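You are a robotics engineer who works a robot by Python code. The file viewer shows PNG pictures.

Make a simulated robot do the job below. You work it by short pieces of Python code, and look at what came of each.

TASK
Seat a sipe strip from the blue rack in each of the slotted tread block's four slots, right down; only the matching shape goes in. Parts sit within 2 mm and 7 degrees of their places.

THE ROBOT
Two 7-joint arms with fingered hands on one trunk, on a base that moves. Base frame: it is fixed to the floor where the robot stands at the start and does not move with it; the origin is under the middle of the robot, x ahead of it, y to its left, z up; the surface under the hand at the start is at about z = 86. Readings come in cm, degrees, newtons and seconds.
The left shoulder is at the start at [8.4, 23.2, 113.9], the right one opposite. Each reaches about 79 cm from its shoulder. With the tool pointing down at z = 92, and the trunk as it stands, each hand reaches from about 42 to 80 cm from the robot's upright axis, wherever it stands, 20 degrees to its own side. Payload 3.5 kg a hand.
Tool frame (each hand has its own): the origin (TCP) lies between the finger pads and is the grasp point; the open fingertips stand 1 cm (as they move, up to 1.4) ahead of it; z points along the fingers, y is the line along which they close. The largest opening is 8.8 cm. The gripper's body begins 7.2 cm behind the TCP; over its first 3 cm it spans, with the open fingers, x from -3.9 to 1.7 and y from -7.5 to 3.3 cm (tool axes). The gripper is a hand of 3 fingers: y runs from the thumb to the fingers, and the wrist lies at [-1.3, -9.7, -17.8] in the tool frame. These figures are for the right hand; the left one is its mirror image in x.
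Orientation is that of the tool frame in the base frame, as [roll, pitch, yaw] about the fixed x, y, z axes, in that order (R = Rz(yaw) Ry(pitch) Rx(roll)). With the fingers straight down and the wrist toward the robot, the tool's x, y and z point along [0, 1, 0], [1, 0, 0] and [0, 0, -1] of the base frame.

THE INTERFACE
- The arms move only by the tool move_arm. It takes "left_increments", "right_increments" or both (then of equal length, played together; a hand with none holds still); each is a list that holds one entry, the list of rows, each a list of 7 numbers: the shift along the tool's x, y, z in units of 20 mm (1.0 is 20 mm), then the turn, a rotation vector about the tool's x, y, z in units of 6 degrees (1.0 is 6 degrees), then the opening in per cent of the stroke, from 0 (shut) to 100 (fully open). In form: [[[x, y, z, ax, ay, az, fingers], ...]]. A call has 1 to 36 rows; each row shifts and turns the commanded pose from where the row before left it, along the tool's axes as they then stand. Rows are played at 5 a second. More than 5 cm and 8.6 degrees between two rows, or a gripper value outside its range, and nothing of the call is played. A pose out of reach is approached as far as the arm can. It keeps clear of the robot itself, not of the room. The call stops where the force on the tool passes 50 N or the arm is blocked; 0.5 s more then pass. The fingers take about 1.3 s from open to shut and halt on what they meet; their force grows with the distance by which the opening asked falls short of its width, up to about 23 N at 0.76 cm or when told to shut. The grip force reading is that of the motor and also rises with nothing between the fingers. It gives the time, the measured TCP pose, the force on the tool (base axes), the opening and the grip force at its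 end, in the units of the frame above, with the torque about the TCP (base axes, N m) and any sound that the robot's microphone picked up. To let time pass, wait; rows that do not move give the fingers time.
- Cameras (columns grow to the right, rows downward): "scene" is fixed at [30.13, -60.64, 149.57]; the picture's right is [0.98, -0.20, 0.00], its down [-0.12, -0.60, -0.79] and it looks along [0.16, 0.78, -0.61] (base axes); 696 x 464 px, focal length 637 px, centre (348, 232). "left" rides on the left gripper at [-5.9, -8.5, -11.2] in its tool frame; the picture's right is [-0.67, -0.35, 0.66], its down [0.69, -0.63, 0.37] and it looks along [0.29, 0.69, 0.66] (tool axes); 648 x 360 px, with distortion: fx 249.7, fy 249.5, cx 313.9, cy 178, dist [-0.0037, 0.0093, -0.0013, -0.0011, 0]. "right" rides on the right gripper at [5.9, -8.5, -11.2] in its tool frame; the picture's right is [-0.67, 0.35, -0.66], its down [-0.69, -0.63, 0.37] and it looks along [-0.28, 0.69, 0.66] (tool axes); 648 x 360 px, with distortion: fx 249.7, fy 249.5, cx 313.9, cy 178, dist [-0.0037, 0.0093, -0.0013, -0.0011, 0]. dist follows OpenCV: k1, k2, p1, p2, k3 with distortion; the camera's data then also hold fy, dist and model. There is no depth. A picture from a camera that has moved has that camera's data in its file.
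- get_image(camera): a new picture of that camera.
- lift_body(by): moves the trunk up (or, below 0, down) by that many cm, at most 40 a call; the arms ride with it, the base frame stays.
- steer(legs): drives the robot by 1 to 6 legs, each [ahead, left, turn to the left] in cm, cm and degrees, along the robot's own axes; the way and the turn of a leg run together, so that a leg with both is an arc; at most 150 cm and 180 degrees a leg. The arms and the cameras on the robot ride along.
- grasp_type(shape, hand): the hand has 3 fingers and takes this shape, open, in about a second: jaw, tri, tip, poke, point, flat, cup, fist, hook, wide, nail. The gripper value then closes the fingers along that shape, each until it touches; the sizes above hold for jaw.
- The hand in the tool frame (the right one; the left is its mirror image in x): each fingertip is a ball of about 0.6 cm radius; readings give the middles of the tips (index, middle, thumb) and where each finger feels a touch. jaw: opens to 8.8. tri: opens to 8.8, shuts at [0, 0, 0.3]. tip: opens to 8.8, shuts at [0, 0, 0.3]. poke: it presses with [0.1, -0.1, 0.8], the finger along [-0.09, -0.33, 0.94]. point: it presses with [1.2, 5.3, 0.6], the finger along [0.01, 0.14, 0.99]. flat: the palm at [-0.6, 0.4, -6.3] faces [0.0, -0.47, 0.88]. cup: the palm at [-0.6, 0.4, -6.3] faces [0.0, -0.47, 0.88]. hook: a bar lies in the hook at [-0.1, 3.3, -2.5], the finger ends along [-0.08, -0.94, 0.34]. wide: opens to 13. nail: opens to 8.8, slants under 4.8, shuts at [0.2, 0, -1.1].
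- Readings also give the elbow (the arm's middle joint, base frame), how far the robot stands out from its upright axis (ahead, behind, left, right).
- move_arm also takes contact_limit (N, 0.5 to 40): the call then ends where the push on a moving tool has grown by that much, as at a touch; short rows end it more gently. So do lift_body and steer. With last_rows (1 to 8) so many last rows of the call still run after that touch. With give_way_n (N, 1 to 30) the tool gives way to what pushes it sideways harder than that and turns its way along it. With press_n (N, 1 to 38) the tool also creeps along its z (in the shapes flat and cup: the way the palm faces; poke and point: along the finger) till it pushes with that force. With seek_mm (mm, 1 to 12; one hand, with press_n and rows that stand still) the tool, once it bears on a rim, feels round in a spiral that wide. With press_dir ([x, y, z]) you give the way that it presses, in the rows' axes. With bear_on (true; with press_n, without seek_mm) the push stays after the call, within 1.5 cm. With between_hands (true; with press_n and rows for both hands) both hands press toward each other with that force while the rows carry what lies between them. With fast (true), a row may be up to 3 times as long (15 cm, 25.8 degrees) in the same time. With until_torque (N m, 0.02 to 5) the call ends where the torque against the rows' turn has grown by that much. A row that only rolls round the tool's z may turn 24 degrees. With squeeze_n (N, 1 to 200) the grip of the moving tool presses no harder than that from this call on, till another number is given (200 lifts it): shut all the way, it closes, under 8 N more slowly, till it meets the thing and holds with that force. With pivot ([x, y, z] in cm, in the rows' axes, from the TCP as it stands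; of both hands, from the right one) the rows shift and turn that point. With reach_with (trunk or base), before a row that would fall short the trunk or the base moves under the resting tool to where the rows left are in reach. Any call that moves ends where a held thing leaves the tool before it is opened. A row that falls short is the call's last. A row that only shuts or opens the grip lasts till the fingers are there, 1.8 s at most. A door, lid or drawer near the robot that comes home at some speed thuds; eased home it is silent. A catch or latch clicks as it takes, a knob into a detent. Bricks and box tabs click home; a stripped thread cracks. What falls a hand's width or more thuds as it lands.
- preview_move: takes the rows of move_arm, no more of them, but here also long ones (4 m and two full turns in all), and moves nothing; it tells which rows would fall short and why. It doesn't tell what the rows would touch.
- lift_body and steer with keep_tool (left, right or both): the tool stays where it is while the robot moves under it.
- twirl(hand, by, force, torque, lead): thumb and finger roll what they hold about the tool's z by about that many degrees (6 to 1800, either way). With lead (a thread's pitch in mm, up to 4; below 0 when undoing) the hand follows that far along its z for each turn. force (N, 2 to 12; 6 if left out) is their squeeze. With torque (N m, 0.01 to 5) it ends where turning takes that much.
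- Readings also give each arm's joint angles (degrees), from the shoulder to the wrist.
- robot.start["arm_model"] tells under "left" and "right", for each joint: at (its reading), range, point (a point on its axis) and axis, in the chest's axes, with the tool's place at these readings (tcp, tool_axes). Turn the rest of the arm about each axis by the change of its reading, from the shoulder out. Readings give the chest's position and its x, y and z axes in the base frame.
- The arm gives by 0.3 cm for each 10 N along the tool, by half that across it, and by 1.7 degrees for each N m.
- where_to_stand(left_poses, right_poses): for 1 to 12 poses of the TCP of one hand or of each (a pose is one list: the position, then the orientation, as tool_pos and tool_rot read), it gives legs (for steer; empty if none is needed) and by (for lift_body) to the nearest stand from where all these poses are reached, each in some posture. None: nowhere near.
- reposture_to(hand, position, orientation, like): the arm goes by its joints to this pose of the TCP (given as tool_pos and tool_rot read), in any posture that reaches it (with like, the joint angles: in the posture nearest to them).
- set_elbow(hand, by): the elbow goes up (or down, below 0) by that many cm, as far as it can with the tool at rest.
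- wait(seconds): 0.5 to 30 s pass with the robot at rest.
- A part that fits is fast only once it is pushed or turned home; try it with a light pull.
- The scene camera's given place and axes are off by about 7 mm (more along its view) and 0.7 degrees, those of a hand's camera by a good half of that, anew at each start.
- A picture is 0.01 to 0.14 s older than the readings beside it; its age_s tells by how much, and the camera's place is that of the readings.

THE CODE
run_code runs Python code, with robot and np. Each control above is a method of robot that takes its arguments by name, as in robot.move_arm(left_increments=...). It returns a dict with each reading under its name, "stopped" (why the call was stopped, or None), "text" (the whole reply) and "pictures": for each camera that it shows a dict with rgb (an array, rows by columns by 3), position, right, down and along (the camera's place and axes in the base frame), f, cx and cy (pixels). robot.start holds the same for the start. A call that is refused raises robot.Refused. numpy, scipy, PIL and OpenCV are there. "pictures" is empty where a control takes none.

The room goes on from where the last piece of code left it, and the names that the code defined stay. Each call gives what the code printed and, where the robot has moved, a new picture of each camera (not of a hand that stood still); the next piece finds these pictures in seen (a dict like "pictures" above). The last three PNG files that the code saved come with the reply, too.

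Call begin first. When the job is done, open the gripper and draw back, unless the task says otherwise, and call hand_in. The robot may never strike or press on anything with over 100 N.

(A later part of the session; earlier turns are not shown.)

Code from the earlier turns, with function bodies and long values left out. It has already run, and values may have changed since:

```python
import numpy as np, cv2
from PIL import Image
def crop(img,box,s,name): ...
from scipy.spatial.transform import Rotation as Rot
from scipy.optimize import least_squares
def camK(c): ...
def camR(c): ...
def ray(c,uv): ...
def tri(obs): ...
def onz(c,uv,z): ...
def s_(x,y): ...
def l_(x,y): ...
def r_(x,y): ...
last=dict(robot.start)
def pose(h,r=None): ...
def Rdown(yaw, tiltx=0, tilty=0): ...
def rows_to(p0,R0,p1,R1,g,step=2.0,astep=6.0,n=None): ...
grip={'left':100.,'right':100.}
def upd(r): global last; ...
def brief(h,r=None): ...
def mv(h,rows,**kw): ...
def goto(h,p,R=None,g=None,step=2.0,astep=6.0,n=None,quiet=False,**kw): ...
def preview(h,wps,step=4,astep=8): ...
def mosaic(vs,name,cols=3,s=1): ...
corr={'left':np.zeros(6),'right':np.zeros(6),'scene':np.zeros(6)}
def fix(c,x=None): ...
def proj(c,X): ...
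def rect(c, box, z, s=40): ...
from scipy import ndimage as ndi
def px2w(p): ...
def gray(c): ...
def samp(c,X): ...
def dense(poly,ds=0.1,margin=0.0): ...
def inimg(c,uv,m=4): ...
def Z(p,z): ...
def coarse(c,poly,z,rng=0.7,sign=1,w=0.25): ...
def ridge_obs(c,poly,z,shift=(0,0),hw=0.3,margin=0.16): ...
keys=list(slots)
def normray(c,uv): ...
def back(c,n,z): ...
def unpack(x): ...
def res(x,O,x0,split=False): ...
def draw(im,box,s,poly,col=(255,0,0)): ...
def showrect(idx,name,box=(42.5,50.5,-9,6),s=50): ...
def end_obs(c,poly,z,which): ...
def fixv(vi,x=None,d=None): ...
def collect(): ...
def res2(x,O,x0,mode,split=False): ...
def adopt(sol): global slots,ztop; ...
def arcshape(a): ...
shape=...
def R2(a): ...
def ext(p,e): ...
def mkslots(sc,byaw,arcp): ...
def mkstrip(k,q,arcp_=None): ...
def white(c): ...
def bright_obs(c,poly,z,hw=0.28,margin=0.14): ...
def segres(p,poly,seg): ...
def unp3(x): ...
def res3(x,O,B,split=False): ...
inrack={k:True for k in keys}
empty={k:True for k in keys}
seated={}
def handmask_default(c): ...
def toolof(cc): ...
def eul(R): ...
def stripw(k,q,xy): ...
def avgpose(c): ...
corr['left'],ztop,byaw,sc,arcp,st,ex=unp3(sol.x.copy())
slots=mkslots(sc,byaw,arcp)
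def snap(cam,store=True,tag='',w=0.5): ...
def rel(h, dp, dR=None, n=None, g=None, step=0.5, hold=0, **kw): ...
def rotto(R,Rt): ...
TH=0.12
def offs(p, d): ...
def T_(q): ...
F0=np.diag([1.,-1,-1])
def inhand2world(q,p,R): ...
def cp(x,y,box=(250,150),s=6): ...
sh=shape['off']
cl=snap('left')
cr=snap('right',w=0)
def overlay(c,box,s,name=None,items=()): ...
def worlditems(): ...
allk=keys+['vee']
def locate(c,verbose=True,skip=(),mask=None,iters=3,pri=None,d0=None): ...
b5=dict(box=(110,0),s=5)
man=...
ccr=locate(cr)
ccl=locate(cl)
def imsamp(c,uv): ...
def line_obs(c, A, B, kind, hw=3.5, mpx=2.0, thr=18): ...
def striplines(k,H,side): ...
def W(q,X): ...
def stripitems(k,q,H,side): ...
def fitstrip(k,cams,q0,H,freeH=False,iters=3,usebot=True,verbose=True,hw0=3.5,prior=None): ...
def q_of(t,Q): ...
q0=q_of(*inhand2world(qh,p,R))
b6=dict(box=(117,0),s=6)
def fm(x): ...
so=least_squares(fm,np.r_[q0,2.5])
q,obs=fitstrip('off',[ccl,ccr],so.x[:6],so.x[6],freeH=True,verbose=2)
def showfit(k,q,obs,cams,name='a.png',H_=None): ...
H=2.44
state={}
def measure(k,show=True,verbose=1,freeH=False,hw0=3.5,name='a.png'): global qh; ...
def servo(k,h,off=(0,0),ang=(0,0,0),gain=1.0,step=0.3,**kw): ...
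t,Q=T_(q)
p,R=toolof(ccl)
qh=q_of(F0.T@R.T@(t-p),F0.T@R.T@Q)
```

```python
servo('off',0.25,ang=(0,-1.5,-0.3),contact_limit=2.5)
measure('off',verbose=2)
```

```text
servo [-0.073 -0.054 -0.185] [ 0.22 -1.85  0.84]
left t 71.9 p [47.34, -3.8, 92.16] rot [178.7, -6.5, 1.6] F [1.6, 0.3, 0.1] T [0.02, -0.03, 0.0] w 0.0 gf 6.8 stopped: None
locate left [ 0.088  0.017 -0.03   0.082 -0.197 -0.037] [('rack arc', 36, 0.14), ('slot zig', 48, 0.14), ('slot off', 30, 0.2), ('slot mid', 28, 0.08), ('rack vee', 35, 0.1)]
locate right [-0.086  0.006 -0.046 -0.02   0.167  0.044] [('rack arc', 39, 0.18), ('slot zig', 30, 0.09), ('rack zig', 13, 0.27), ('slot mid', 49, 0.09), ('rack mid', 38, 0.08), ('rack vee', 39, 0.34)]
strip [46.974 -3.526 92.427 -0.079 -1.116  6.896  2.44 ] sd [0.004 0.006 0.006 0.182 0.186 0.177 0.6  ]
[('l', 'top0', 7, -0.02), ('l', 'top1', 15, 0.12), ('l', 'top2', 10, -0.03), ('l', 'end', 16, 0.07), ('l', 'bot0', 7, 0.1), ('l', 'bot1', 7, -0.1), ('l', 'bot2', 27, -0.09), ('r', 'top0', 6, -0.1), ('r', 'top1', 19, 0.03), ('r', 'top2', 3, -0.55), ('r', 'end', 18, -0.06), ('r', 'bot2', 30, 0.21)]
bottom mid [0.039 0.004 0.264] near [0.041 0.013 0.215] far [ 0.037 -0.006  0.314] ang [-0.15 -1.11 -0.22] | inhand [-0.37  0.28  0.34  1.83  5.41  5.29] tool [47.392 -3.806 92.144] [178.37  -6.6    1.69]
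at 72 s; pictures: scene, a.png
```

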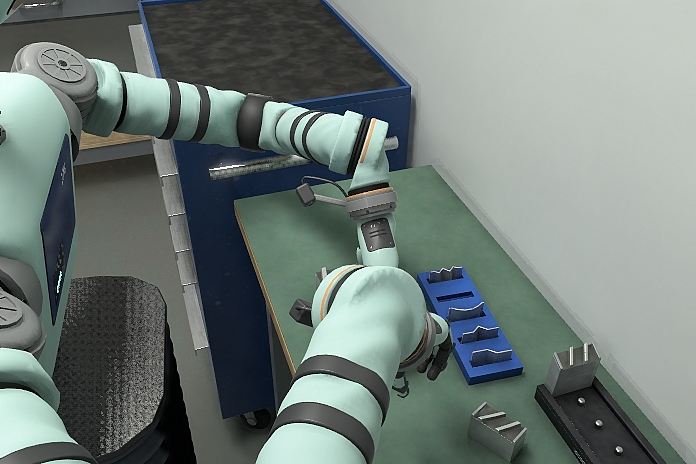

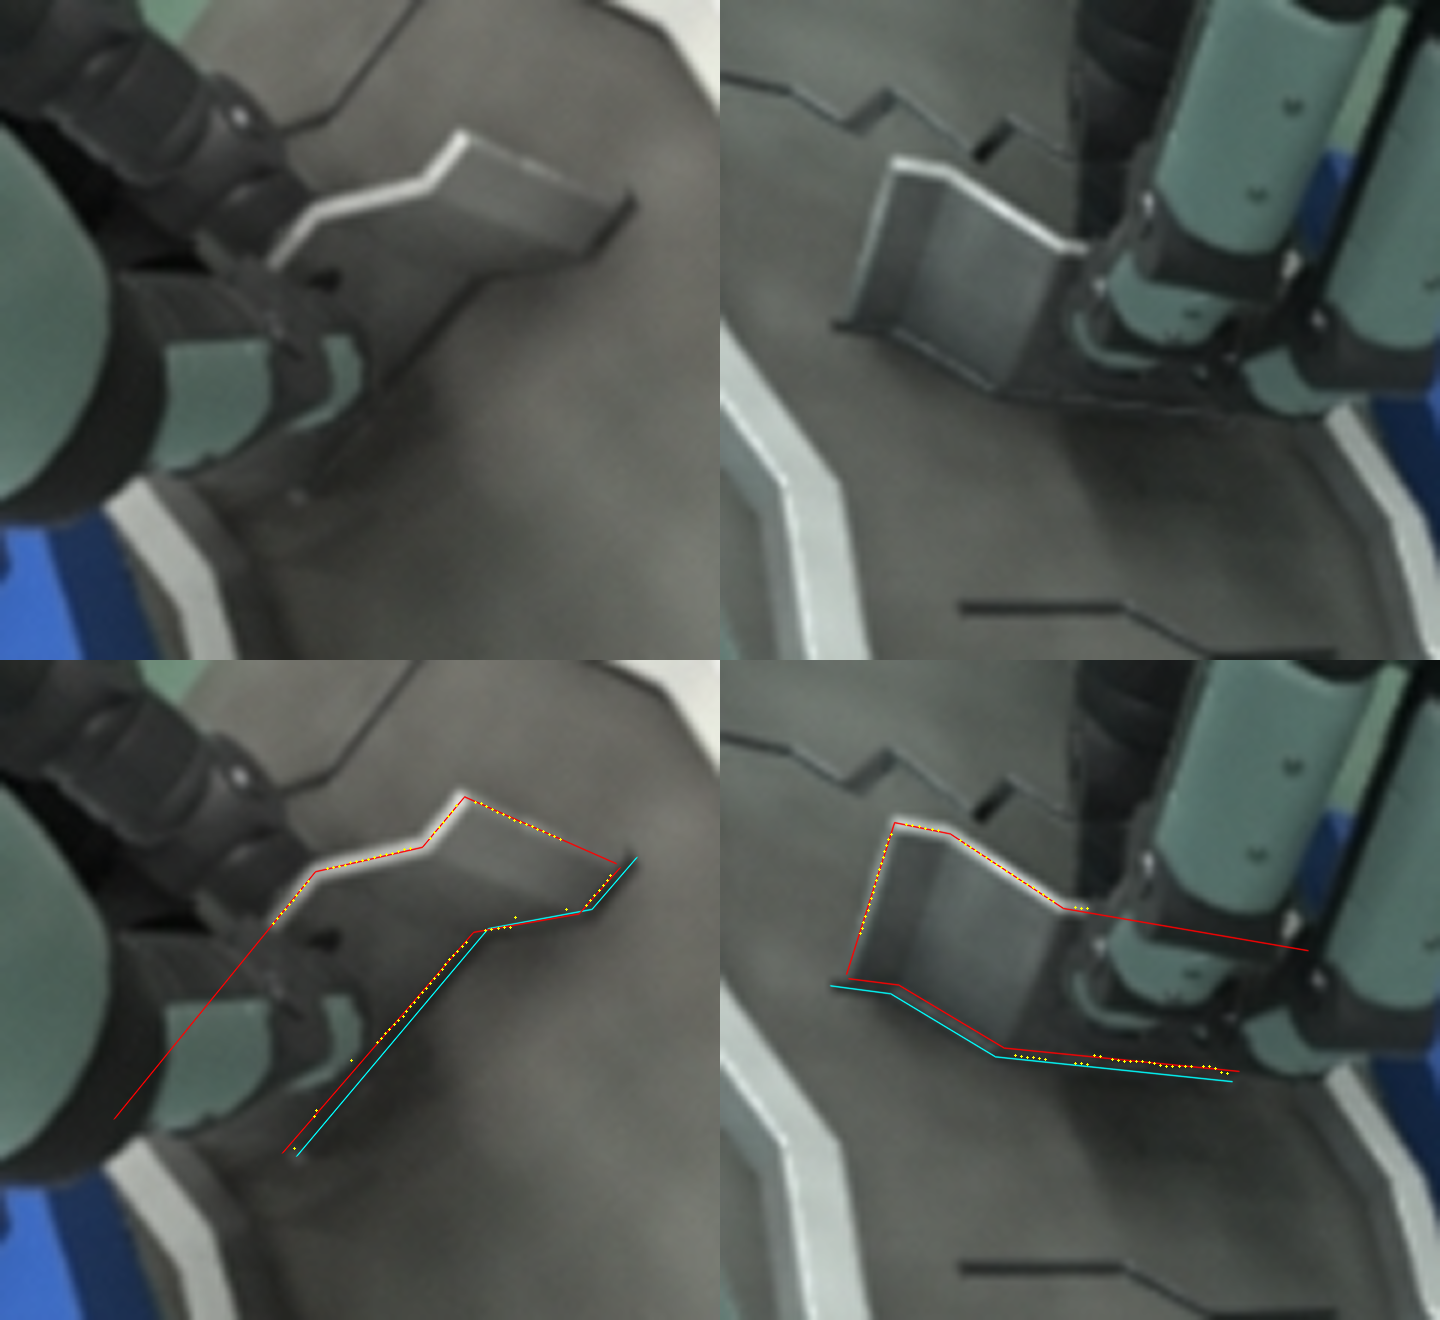

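```python
r=servo('off',-0.25,ang=(0,-1.1,-0.2),step=0.06,contact_limit=2.5)
print(r['left_fingertips'])
measure('off',verbose=2);print(last['left_mean force'])
```

```text
servo [-0.037 -0.014 -0.515] [0.15 0.03 0.02]
left t 74.4 p [47.27, -3.96, 91.68] rot [179.2, -6.6, 1.5] F [-0.1, -0.6, -0.7] T [-0.03, 0.01, -0.02] w 0.0 gf 7.1 stopped: None
[[-0.6, 0.62, 0.33], [1.01, 0.41, 0.3], [0.01, -0.52, 0.31]]
locate left [ 0.117  0.044 -0.014  0.007 -0.234 -0.032] [('rack arc', 33, 0.2), ('slot zig', 49, 0.13), ('slot off', 12, 0.23), ('slot mid', 19, 0.07), ('rack vee', 31, 0.05)]
locate right [-0.102  0.004 -0.053 -0.014  0.197  0.058] [('rack arc', 39, 0.19), ('slot zig', 30, 0.08), ('rack zig', 12, 0.23), ('slot mid', 49, 0.08), ('rack mid', 38, 0.08), ('rack vee', 39, 0.33)]
strip [46.851 -3.517 91.896 -1.445 -3.72   7.715  2.44 ] sd [0.005 0.005 0.005 0.306 0.173 0.161 0.6  ]
[('l', 'top0', 8, 0.02), ('l', 'top1', 16, 0.01), ('l', 'top2', 11, -0.04), ('l', 'end', 3, 0.48), ('l', 'bot1', 15, -0.45), ('l', 'bot2', 23, 0.49), ('r', 'top0', 6, -0.15), ('r', 'top1', 19, 0.06), ('r', 'top2', 5, -0.01), ('r', 'end', 9, -0.13), ('r', 'bot0', 4, -0.76), ('r', 'bot1', 9, 0.75), ('r', 'bot2', 22, -0.98)]
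bottom mid [ 0.025 -0.036 -0.261] near [ 0.026 -0.065 -0.431] far [ 0.024 -0.008 -0.092] ang [-1.67 -3.62  0.6 ] | inhand [-0.41  0.32  0.34 -0.17  2.91  6.23] tool [47.306 -3.83  91.612] [179.03  -6.66   1.58]
[-0.18, -0.32, 0.07]
at 75 s; pictures: scene, left, a.png
```

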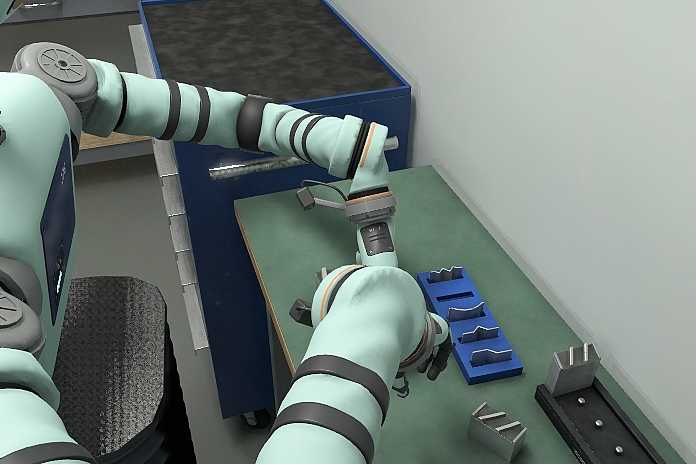

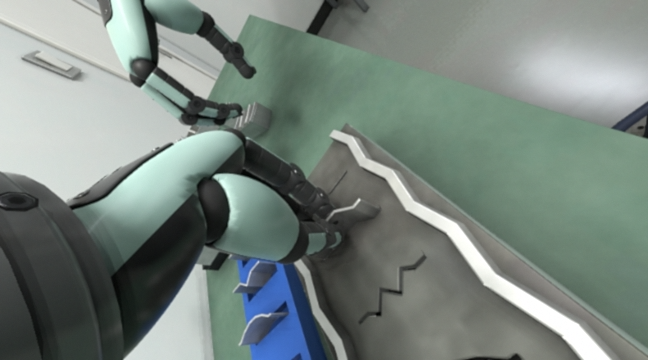

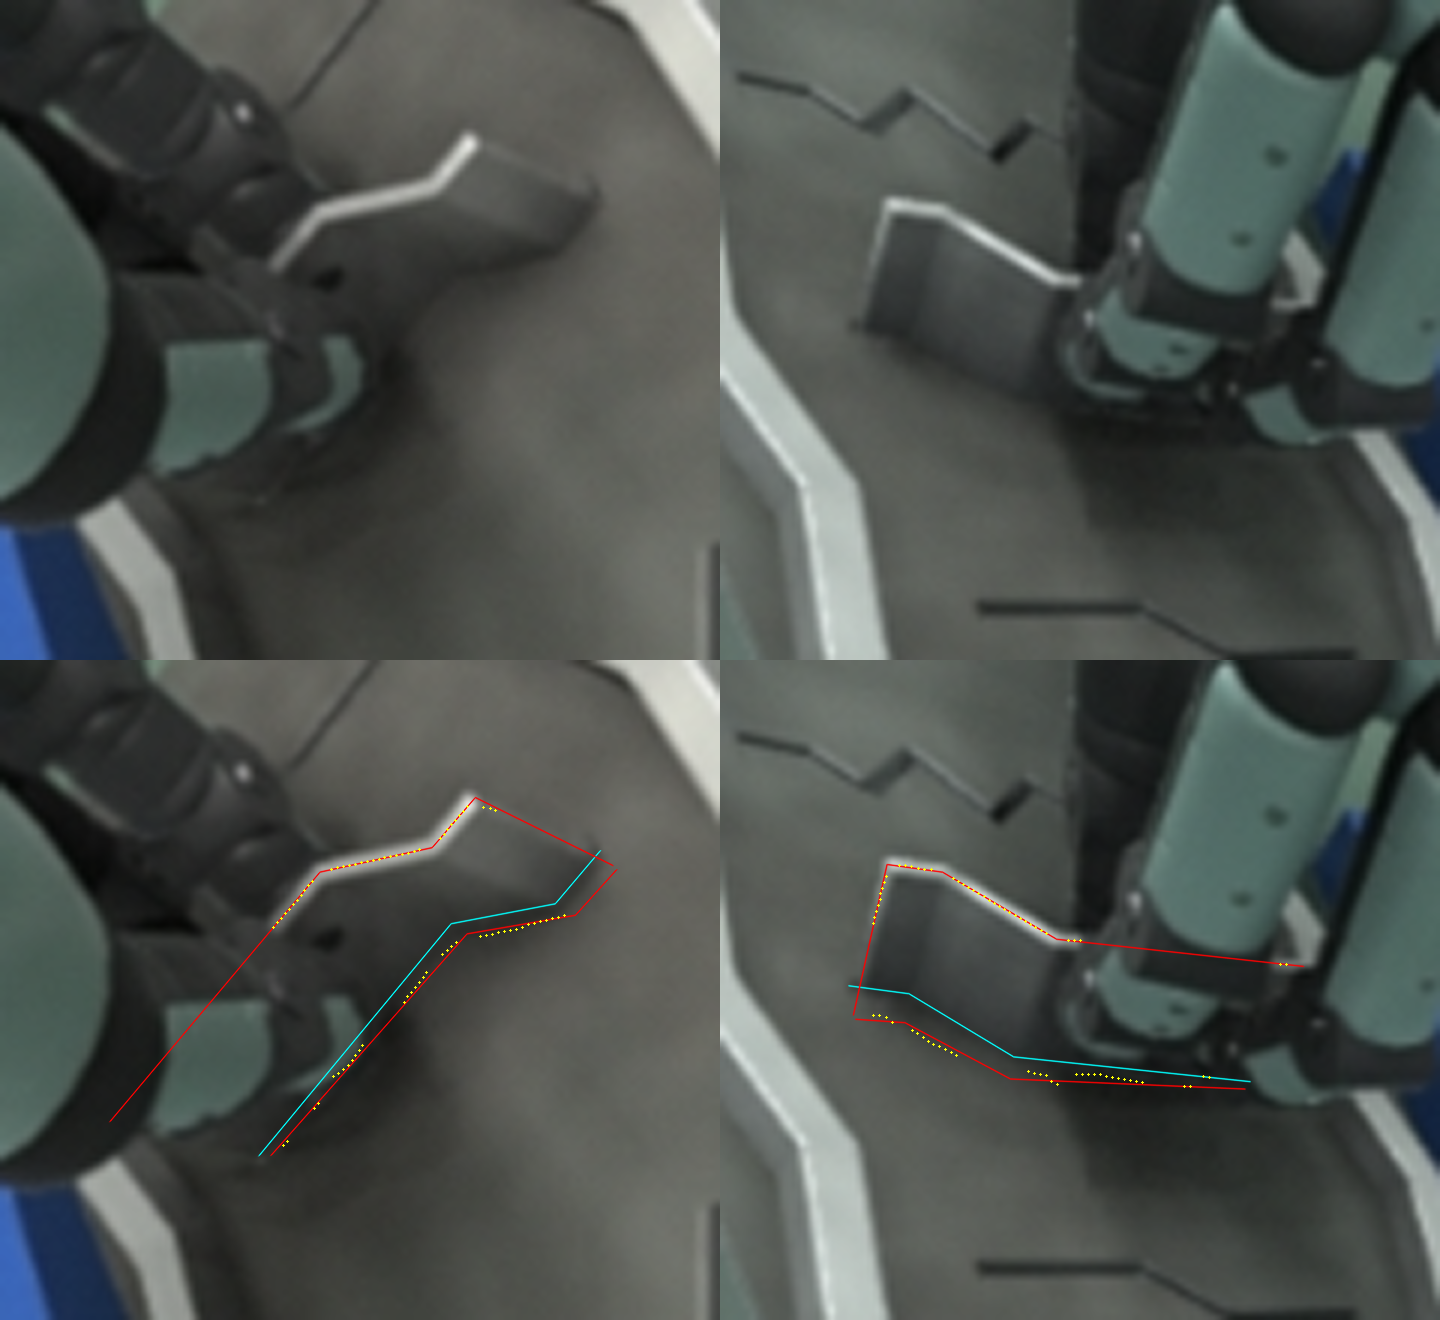

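```python
def measure(k,show=True,verbose=1,freeH=False,hw0=3.5,name='a.png',usebot=True,new=True):
    global qh
    if new:
        cl=snap('left');cr=snap('right',w=0)
        sk=() if usebot else (('slot',k),)
        ccl=locate(cl,verbose=verbose>1,skip=sk);ccr=locate(cr,verbose=verbose>1,d0=state.get('dr'),skip=sk);state['dr']=ccr['d']
    else: ccl,ccr=state['ccl'],state['ccr']
    p,R=toolof(ccl);q0=q_of(*inhand2world(qh,p,R))
    q,obs=fitstrip(k,[ccl,ccr],q0,H,freeH=freeH,verbose=verbose if verbose>1 else 0,hw0=hw0,usebot=usebot)
    t,Q=T_(q);qh=q_of(F0.T@R.T@(t-p),F0.T@R.T@Q)
    state.update(p=p,R=R,q=q,ccl=ccl,ccr=ccr,obs=obs)
    Rb=Rot.from_euler('z',byaw,degrees=True).as_matrix()
    b=(W(q,[[0,0,-H],[*shape[k][0],-H],[*shape[k][-1],-H]])-np.r_[sc[k],ztop])@Rb-np.array([[0,0,0],[*shape[k][0],0],[*shape[k][-1],0]])
    ang=np.degrees(Rot.from_matrix(Rb.T@Q).as_rotvec())
    state['b']=b;state['ang']=ang
    print('bottom mid',b[0].round(3),'near',b[1].round(3),'far',b[2].round(3),'ang',ang.round(2),'| inhand',qh.round(2),'tool',p.round(3),eul(R),'meanF',last.get('left_mean force'))
    if show:showfit(k,q,obs,[ccl,ccr],name,H_=q[6] if freeH else H)
measure('off',usebot=False,new=False,show=False,verbose=2)
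r=rel('left',[0.03,0,-0.3],[-0.2,1.8,0],step=0.05,contact_limit=3)
measure('off',usebot=False,verbose=2)
```

```text
strip [46.854 -3.521 91.901 -0.079 -3.904  7.627  2.44 ] sd [0.006 0.006 0.01  1.337 0.368 0.184 0.6  ]
[('l', 'top0', 8, -0.01), ('l', 'top1', 15, 0.05), ('l', 'top2', 11, -0.02), ('l', 'end', 3, 0.37), ('r', 'top0', 6, -0.11), ('r', 'top1', 19, 0.04), ('r', 'top2', 5, -0.13), ('r', 'end', 9, -0.13)]
bottom mid [ 0.038  0.016 -0.257] near [ 0.04  -0.007 -0.429] far [ 0.036  0.039 -0.085] ang [-0.32 -3.89  0.51] | inhand [-0.41  0.32  0.34  1.19  2.71  6.06] tool [47.306 -3.83  91.612] [179.03  -6.66   1.58] meanF [-0.18, -0.32, 0.07]
left t 76.6 p [47.31, -3.91, 91.39] rot [179.2, -4.8, 1.5] F [0.0, 0.8, 0.2] T [0.0, -0.01, -0.04] w 0.0 gf 7.5 stopped: None
locate left [ 0.097  0.115  0.07   0.228 -0.422 -0.106] [('rack arc', 37, 0.12), ('slot zig', 49, 0.09), ('slot mid', 23, 0.09), ('rack vee', 37, 0.08)]
locate right [-0.087  0.012 -0.047 -0.002  0.187  0.061] [('rack arc', 39, 0.22), ('slot zig', 32, 0.14), ('rack zig', 18, 0.25), ('slot mid', 49, 0.05), ('rack mid', 38, 0.07), ('rack vee', 47, 0.22)]
strip [46.94  -3.553 91.656  2.318 -2.417  7.508  2.44 ] sd [0.005 0.006 0.009 1.051 0.33  0.184 0.6  ]
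[('l', 'top0', 8, 0.02), ('l', 'top1', 15, 0.01), ('l', 'top2', 11, -0.01), ('l', 'end', 4, 0.22), ('r', 'top0', 6, -0.09), ('r', 'top1', 18, 0.06), ('r', 'top2', 5, -0.2), ('r', 'end', 9, -0.03)]
bottom mid [ 0.062  0.08  -0.503] near [ 0.062  0.064 -0.599] far [ 0.063  0.095 -0.406] ang [ 2.16 -2.55  0.39] | inhand [-0.42  0.34  0.39  3.84  2.42  5.92] tool [47.405 -3.885 91.308] [178.7   -4.94   1.51] meanF [-0.15, -0.12, -0.08]
at 77 s; pictures: scene, a.png
```

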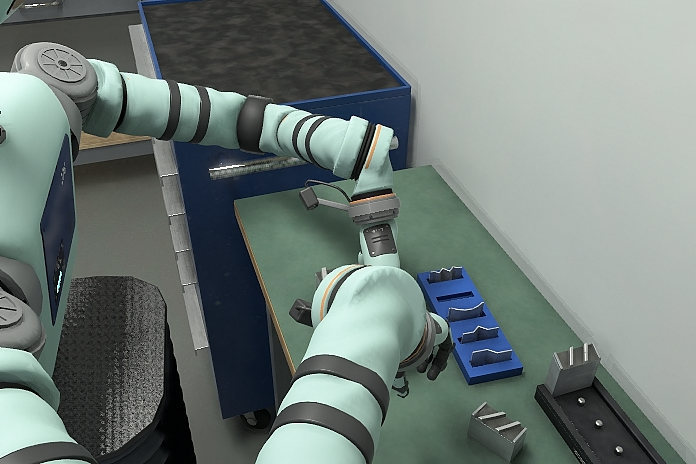

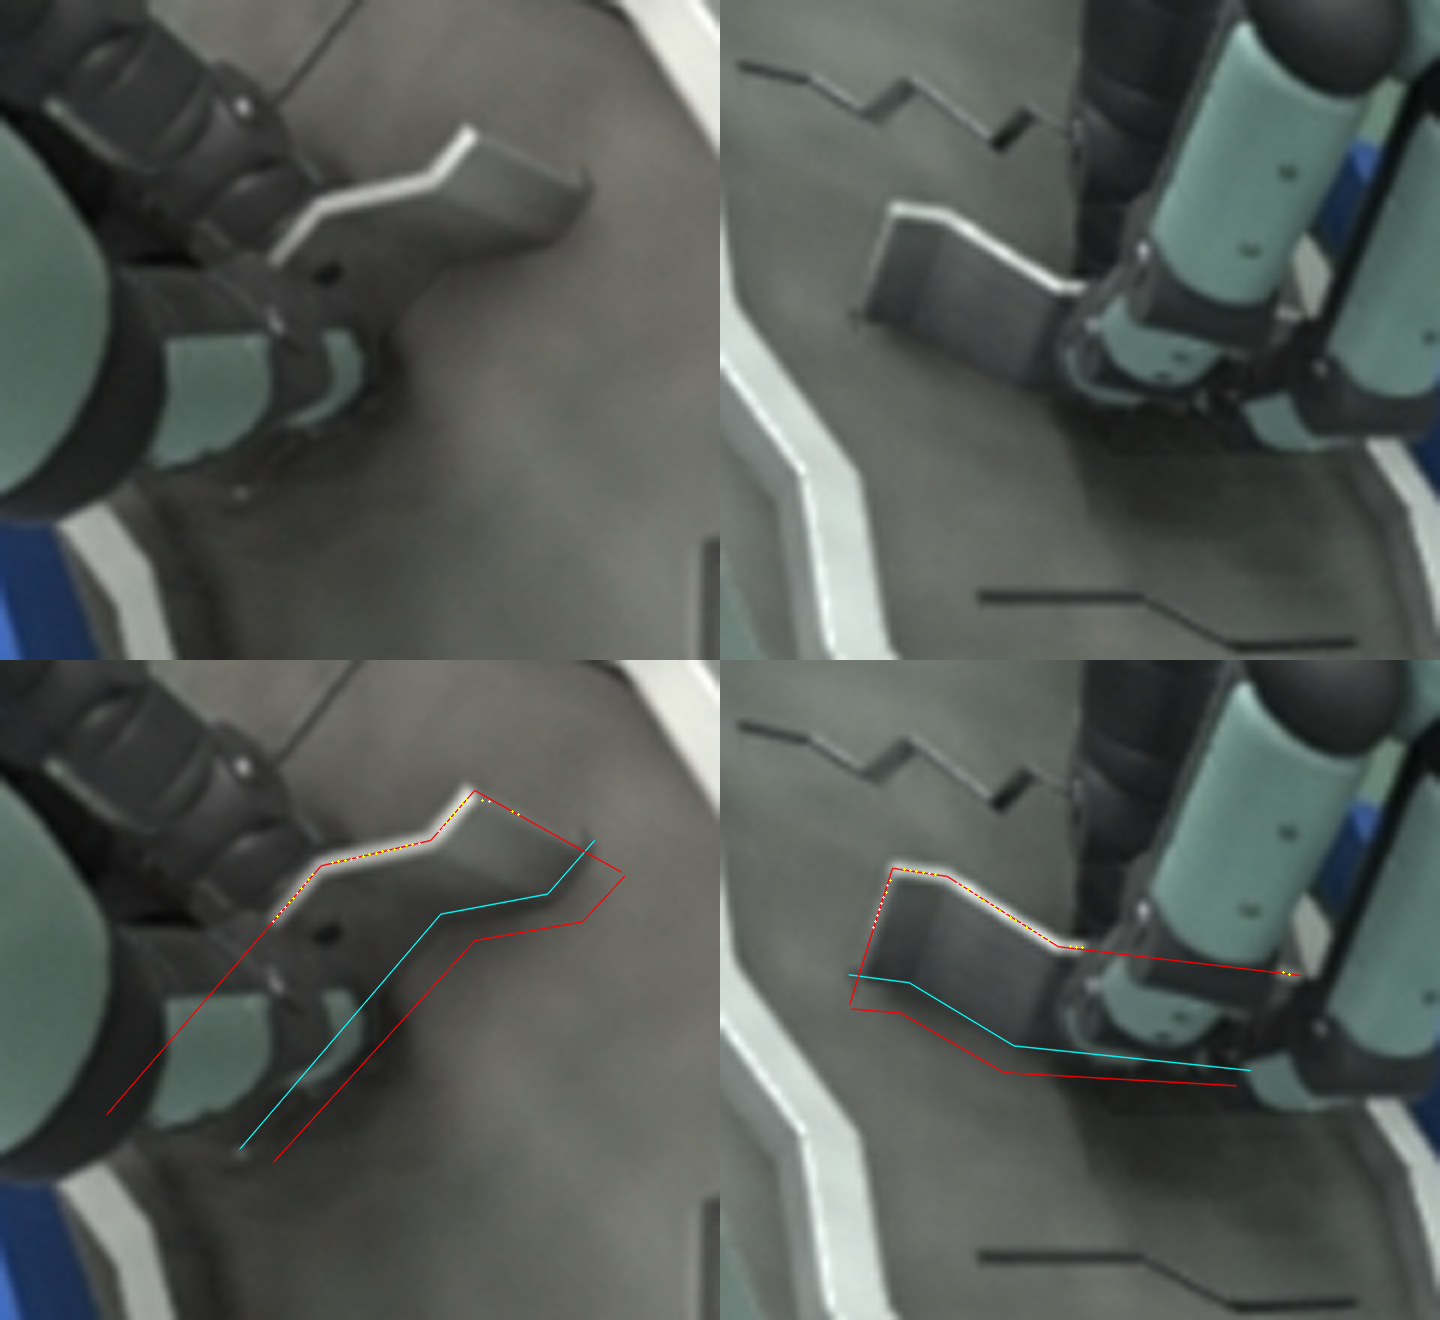

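```python
r=rel('left',[0.0,0.02,-0.52],[0,2.0,0],step=0.05,contact_limit=3)
print(r['text'].split('right_tool_pos')[0])
measure('off',usebot=False,verbose=2)
```

```text
left t 79.7 p [47.37, -3.82, 90.9] rot [179.2, -3.2, 1.5] F [0.3, 0.8, 2.3] T [-0.04, -0.02, 0.01] w 0.0 gf 7.0 stopped: None
clock: 79.7
left_tool_pos: [47.37, -3.82, 90.9]
left_tool_rot: [179.2, -3.2, 1.5]
left_wrist_force: [0.3, 0.8, 2.3]
left_ft_torque: [-0.04, -0.02, 0.01]
left_grip_width: 0.0
left_grasp_force: 7.0
left_shape: jaw
left_fingertips: [[-0.6, 0.62, 0.33], [1.01, 0.41, 0.3], [0.01, -0.52, 0.31]]
left_touch: [[-0.52, 0.07, 0.31], [0.88, 0.04, 0.28], [-0.06, -0.06, 0.24]]
left_joint angles: [69.3, 30.9, -47.7, 98.1, 101.1, -84.6, 4.4]
left_elbow: [35.03, 31.12, 101.01]

locate left [ 0.091  0.134  0.074  0.317 -0.404 -0.147] [('rack arc', 34, 0.12), ('slot zig', 49, 0.08), ('slot mid', 23, 0.12), ('rack vee', 35, 0.1)]
locate right [-0.072  0.006 -0.048 -0.014  0.144  0.028] [('rack arc', 37, 0.19), ('slot zig', 30, 0.06), ('rack zig', 13, 0.33), ('slot mid', 49, 0.06), ('rack mid', 38, 0.06), ('rack vee', 46, 0.26)]
strip [46.988 -3.528 91.225  1.631 -0.712  7.431  2.44 ] sd [0.007 0.008 0.015 1.722 0.532 0.273 0.6  ]
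[('l', 'top0', 8, 0.05), ('l', 'top1', 15, -0.04), ('l', 'top2', 11, 0.07), ('l', 'end', 2, 0.61), ('r', 'top0', 6, -0.12), ('r', 'top1', 18, 0.09), ('r', 'top2', 4, -0.23), ('r', 'end', 6, 0.02)]
bottom mid [ 0.04   0.073 -0.936] near [ 0.038  0.06  -0.961] far [ 0.042  0.086 -0.912] ang [ 1.58 -0.81  0.31] | inhand [-0.43  0.33  0.41  3.16  2.38  5.99] tool [47.453 -3.859 90.845] [178.62  -3.19   1.43] meanF [0.26, -0.11, 2.34]
at 80 s; pictures: scene, left, a.png
```

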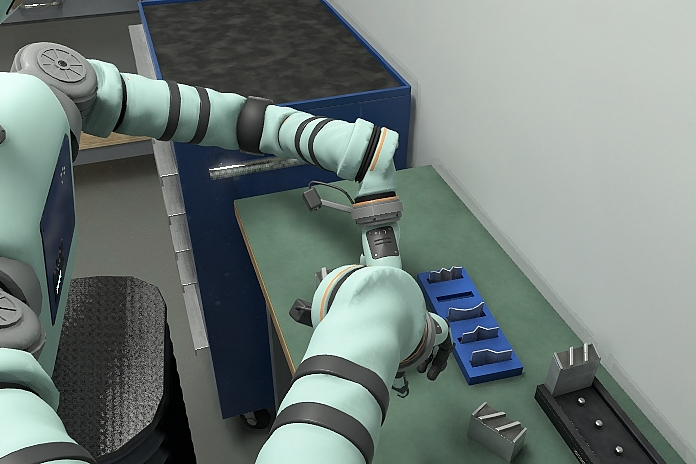

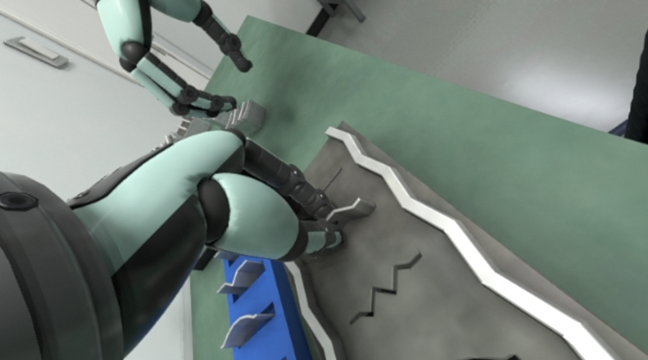

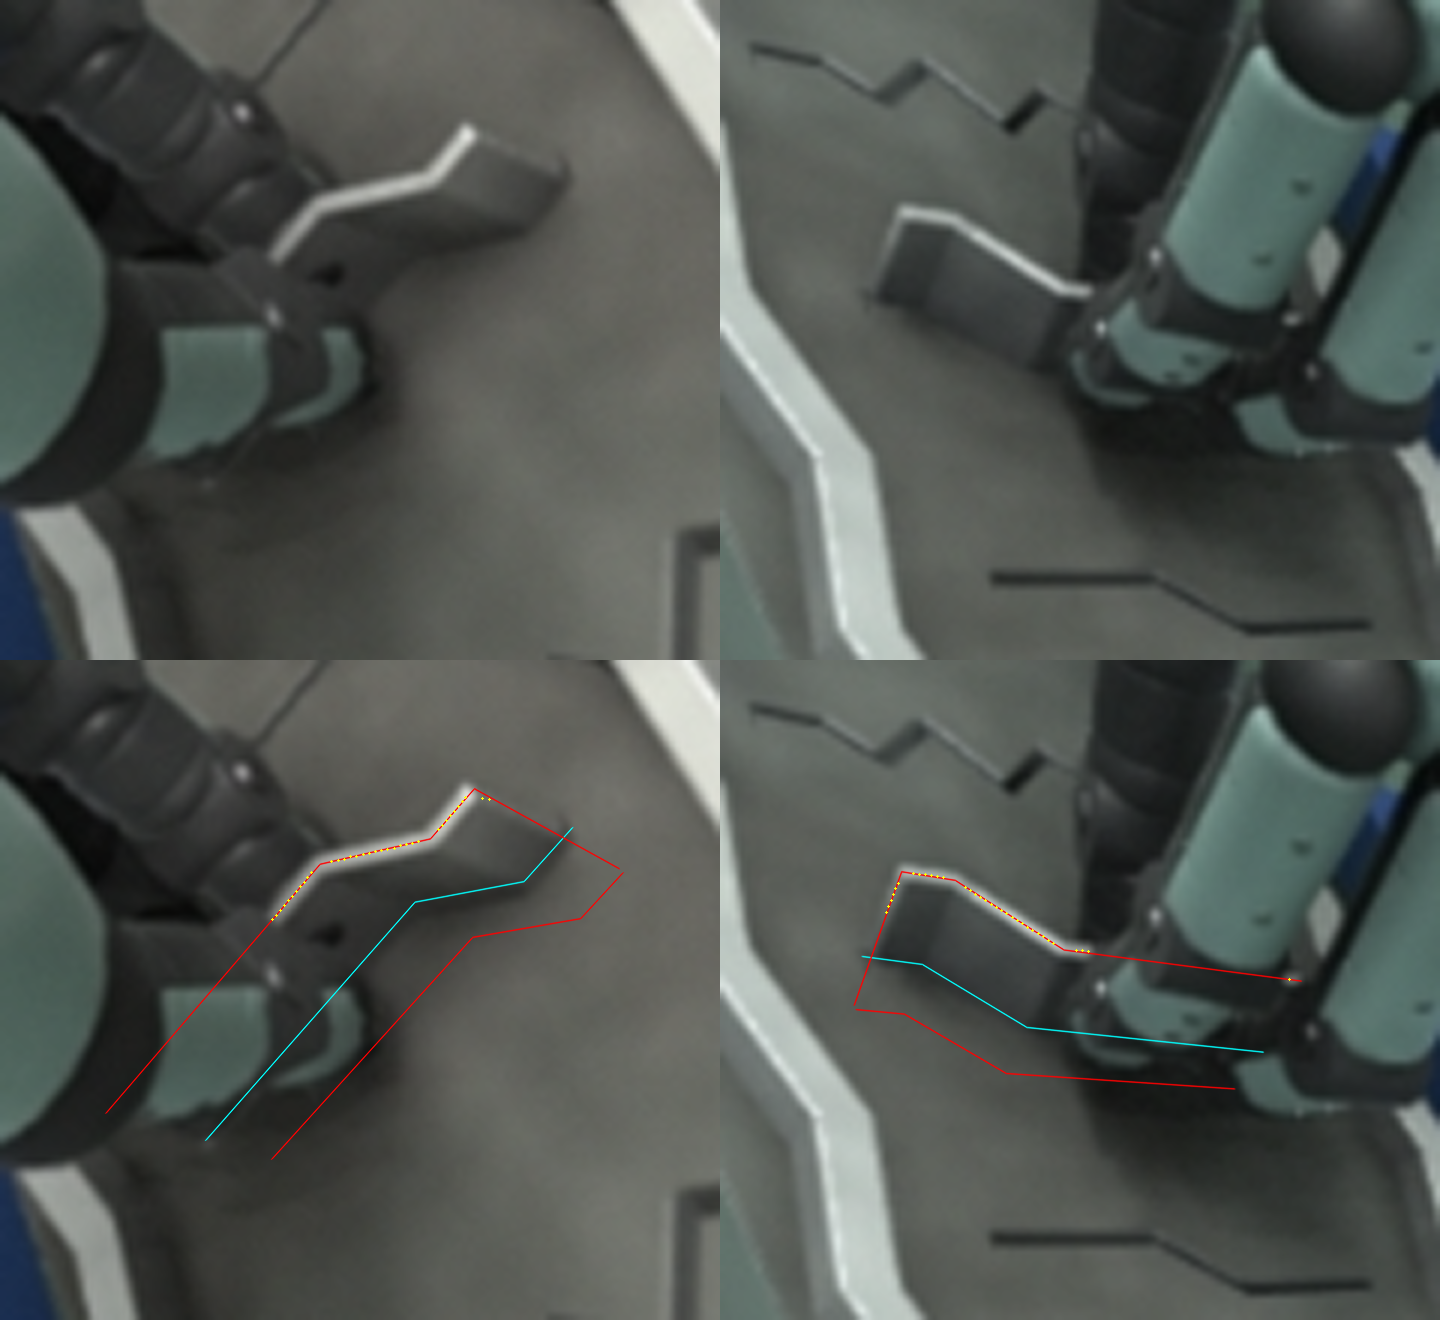

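```python
r=rel('left',[0.0,0.0,-0.15],[0,0.3,0],step=0.03,contact_limit=4)
print(r['text'].split('right_tool_pos')[0])
measure('off',usebot=False,verbose=1)
```

```text
left t 81.6 p [47.38, -3.82, 90.89] rot [179.0, -2.6, 1.4] F [-0.2, -0.4, 3.1] T [-0.02, 0.01, 0.0] w 0.0 gf 6.7 stopped: None
clock: 81.6
left_tool_pos: [47.38, -3.82, 90.89]
left_tool_rot: [179.0, -2.6, 1.4]
left_wrist_force: [-0.2, -0.4, 3.1]
left_ft_torque: [-0.02, 0.01, 0.0]
left_grip_width: 0.0
left_grasp_force: 6.7
left_shape: jaw
left_fingertips: [[-0.52, 0.51, 0.38], [0.94, 0.47, 0.26], [0.01, -0.52, 0.31]]
left_touch: [[-0.59, 0.08, 0.33], [0.83, -0.09, 0.29], [0.05, -0.12, 0.23]]
left_joint angles: [69.3, 30.9, -47.5, 97.7, 101.7, -84.6, 4.2]
left_elbow: [35.03, 31.12, 101.01]

bottom mid [-0.006 -0.018 -0.959] near [-0.007 -0.021 -0.948] far [-0.006 -0.015 -0.969] ang [-0.17  0.28  0.06] | inhand [-0.43  0.32  0.4   1.44  2.89  5.75] tool [47.446 -3.859 90.836] [178.51  -2.7    1.48] meanF [-0.18, -0.13, 4.42]
at 82 s; pictures: scene, a.png
```

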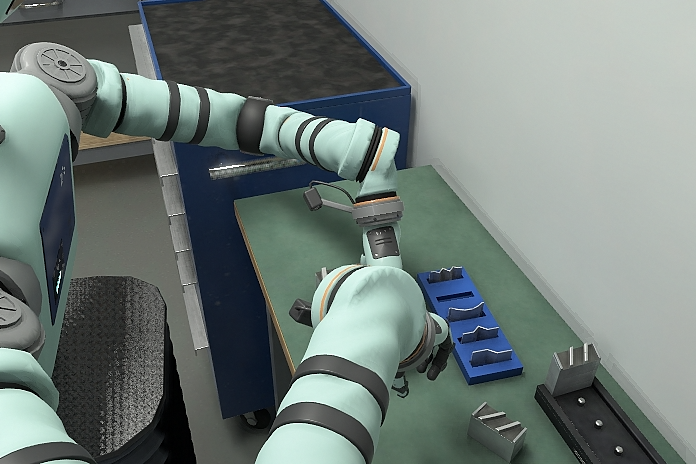

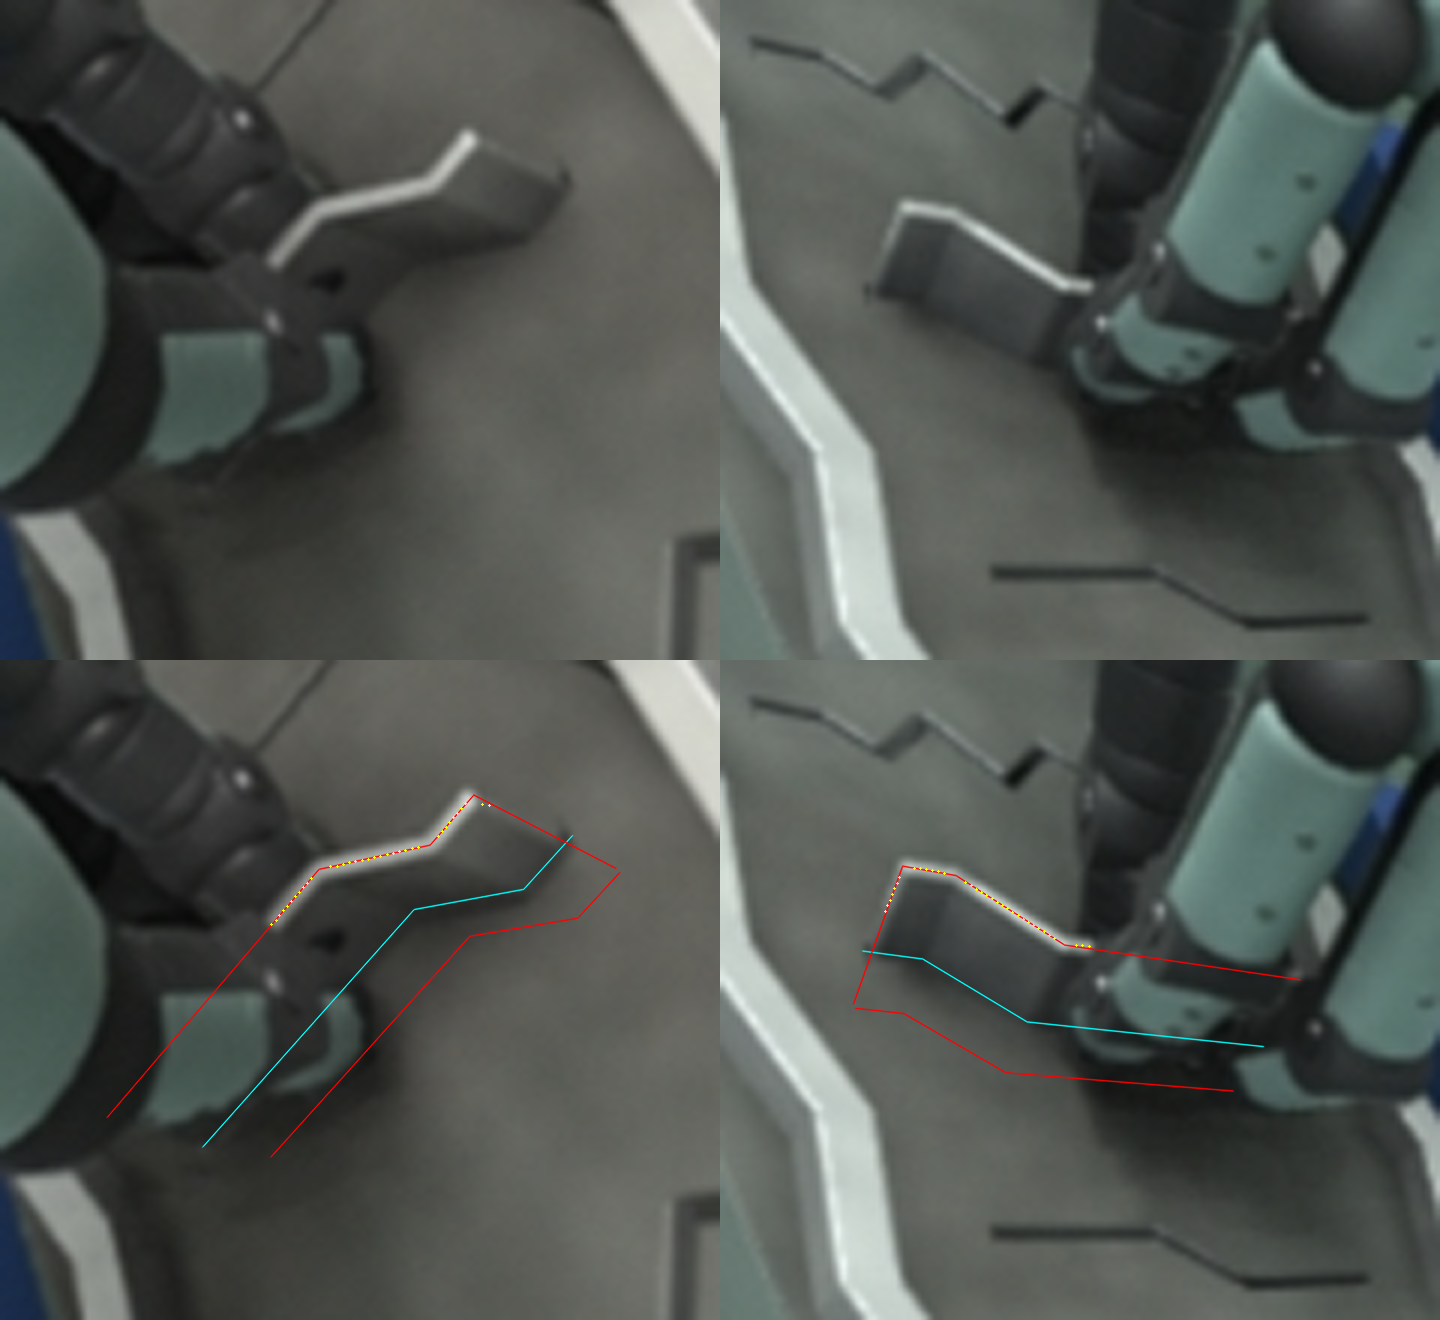

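```python
def release(k,up=3.0):
    rel('left',[0,0,0.08],step=0.04)
    r=mv('left',[[0,0,0,0,0,0,12]]*3+[[0,0,0,0,0,0,22]]*3);grip['left']=22;brief('left');print(r['left_fingertips'],r.get('left_touch'))
    rel('left',[0,0,up],step=0.4,contact_limit=3)
    empty[k]=False;seated[k]=np.r_[sc[k],byaw,state['q'][2]]
def seatfit(k,cams,verbose=True):
    # free pose of a seated strip's top edge over several located pictures
    q0=np.r_[seated[k][:2],seated[k][3],0,0,seated[k][2]];q=q0.copy()
    for it in range(2):
        obs=[]
        for c in cams:
            for a,b,kind,nm in striplines(k,H,1):
                if nm[:3]!='top':continue
                o=line_obs(c,*W(q,[a,b]),'ridge',hw=3.5,thr=35,mpx=1.5)
                if len(o)>=2:obs.append((c,a,b,np.array(o)))
        def f(x):
            rr=[]
            for c,a,b,o in obs:
                a,b=proj(c,W(x,[a,b]));t=(b-a)/np.linalg.norm(b-a);rr.append((o-a)@[-t[1],t[0]])
            return np.concatenate(rr+[(x-q0)/np.array([.1,.1,.5,1,5,2])*.1])
        so=least_squares(f,q,loss='cauchy',f_scale=.5 if it==0 else .15);q=so.x
    e=W(q,[[*shape[k][0],0],[*shape[k][-1],0]])
    if verbose:print(k,'top: off',((q[:2]-sc[k])@R2(byaw)).round(3),'proud',round(q[2]-ztop,3),'ends',(e[:,2]-ztop).round(3),'ang',(q[3:]-[0,0,byaw]).round(2),'n',len(so.fun),'med',np.median(abs(so.fun)).round(2))
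    return q
release('off')
cl=snap('left');cr=snap('right',w=0)
ccl=locate(cl,skip=[('seat','off')]);ccr=locate(cr,skip=[('seat','off')],d0=state['dr'])
q=seatfit('off',[ccl,ccr]);seated['off']=np.r_[q[:2],q[5],q[2]]
crop(cl['rgb'],(280,170,480,350),5,'a.png');crop(cr['rgb'],(110,0,310,150),5,'b.png')
```

```text
left t 82.6 p [47.38, -3.8, 90.88] rot [179.0, -2.6, 1.4] F [-0.2, 1.0, 4.5] T [-0.03, -0.02, 0.04] w 0.0 gf 6.9 stopped: None
left t 85.7 p [47.47, -3.83, 90.85] rot [179.1, -2.6, 1.4] F [-0.3, 0.3, 3.6] T [0.06, 0.0, -0.01] w 2.0 gf 0.1 stopped: None
[[-0.5, 1.48, 0.27], [0.85, 1.58, 0.36], [-0.05, -1.78, 0.19]] [None, None, [-0.41, -1.95, 1.02]]
left t 87.8 p [47.33, -4.09, 93.66] rot [179.1, -2.6, 1.4] F [0.4, 0.1, 0.2] T [-0.01, 0.03, 0.02] w 2.04 gf 0.2 stopped: None
locate left [ 0.112  0.16  -0.059  0.166 -0.218 -0.05 ] [('rack arc', 40, 0.11), ('slot zig', 48, 0.07), ('slot mid', 39, 0.07), ('rack vee', 27, 0.19)]
locate right [-0.007 -0.003 -0.043 -0.021  0.024 -0.049] [('rack arc', 33, 0.19), ('slot zig', 41, 0.07), ('slot mid', 49, 0.08), ('rack mid', 38, 0.05), ('rack vee', 43, 0.3)]
off top: off [0.    0.014] proud 1.51 ends [1.499 1.521] ang [ 0.35 -0.29 -0.25] n 109 med 0.03
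at 88 s; pictures: scene, left, a.png, b.png
```

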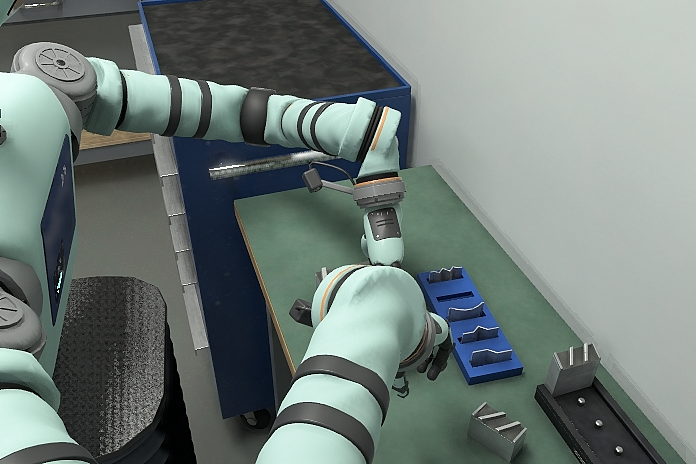

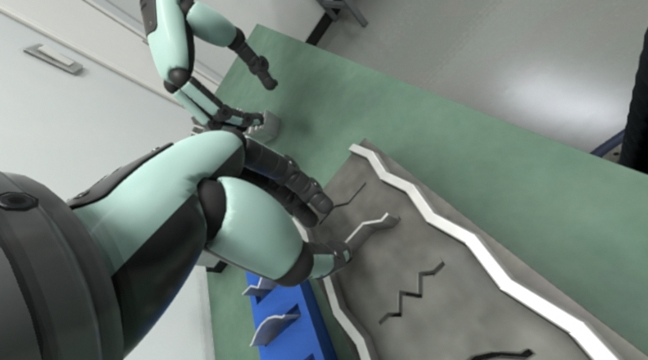

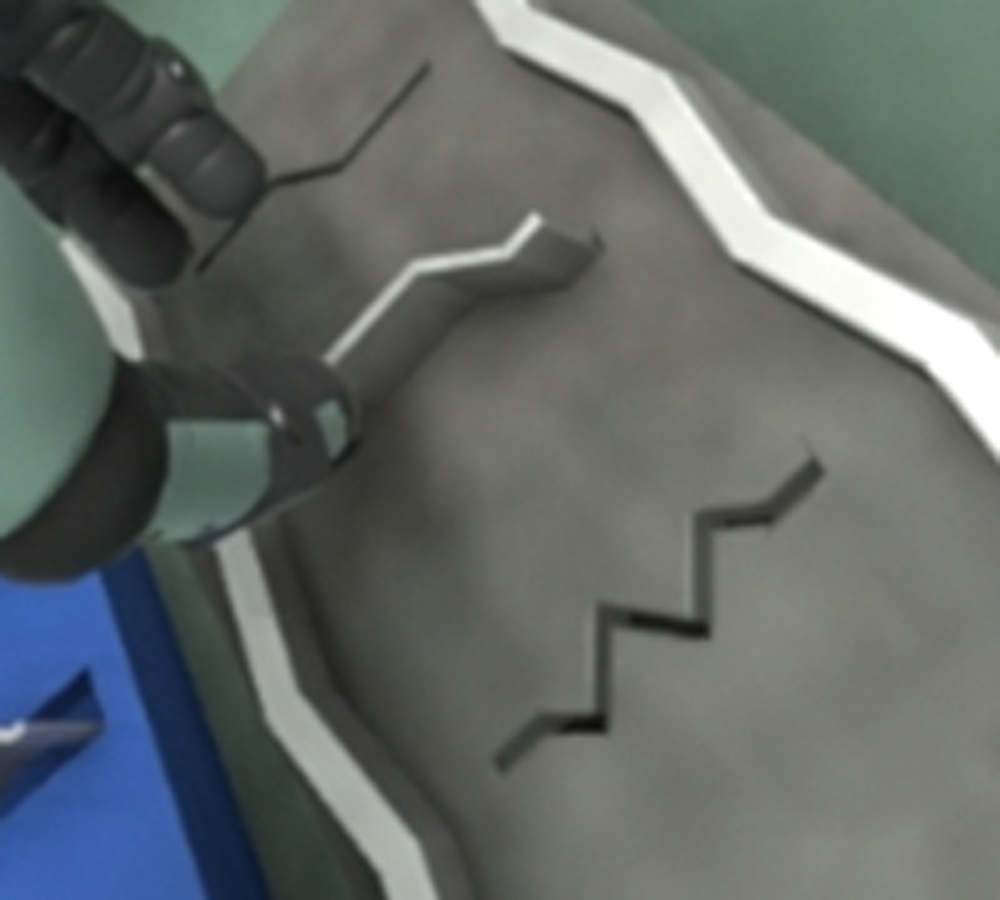

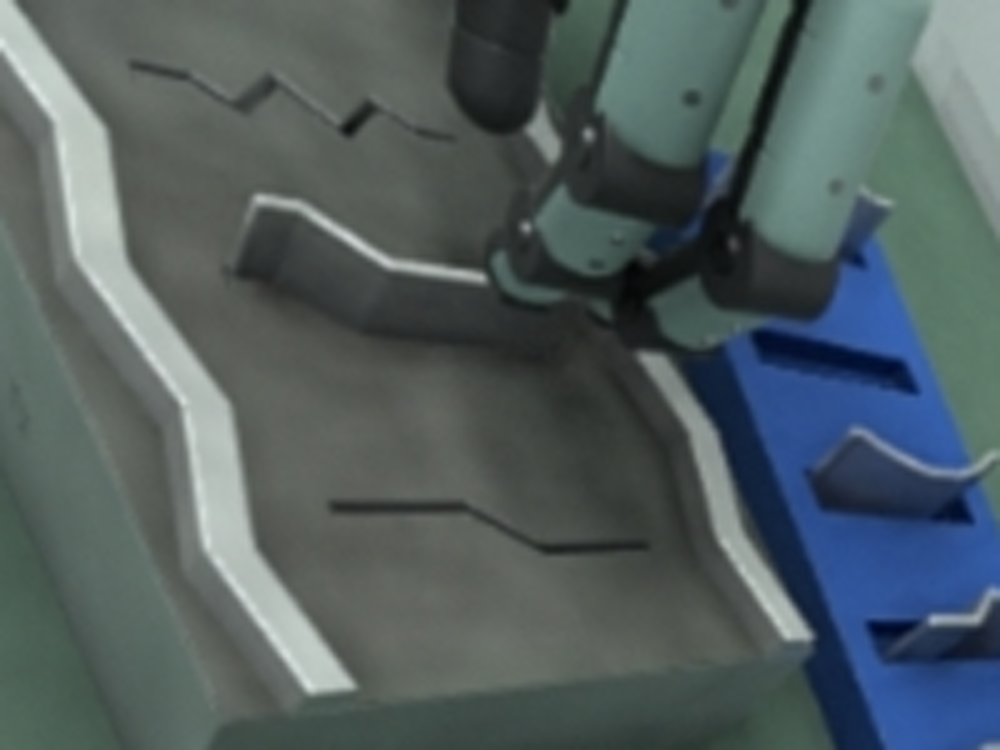

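```python
goto('left',[47.0,-3.9,95.5],Rdown(-83),step=1)
r=upd(robot.grasp_type(shape='poke',hand='left'));print(r['text'].split('right_tool_pos')[0])
cl=snap('left');cr=snap('right',w=0)
crop(cl['rgb'],(200,120,480,350),4,'a.png');crop(cr['rgb'],(110,0,310,150),5,'b.png')
```

```text
left t 89.1 p [47.08, -3.58, 95.46] rot [180.0, 0.3, 7.3] F [0.3, 0.8, 0.4] T [-0.03, -0.03, -0.03] w 2.04 gf 0.1 stopped: None
clock: 90.7
left_tool_pos: [47.09, -3.58, 95.45]
left_tool_rot: [179.9, 0.3, 7.2]
left_wrist_force: [0.5, 0.4, -0.6]
left_ft_torque: [0.0, -0.01, 0.02]
left_grip_width: 0.01
left_grasp_force: 0.0
left_shape: poke
left_fingertips: [[-0.03, 0.53, 0.39], [0.77, -0.21, -3.71], [-0.97, 0.14, -3.26]]
left_joint angles: [75.1, 33.2, -46.9, 99.7, 106.0, -87.9, 16.3]
left_elbow: [35.88, 31.38, 104.14]
at 91 s; pictures: scene, left, a.png, b.png
```

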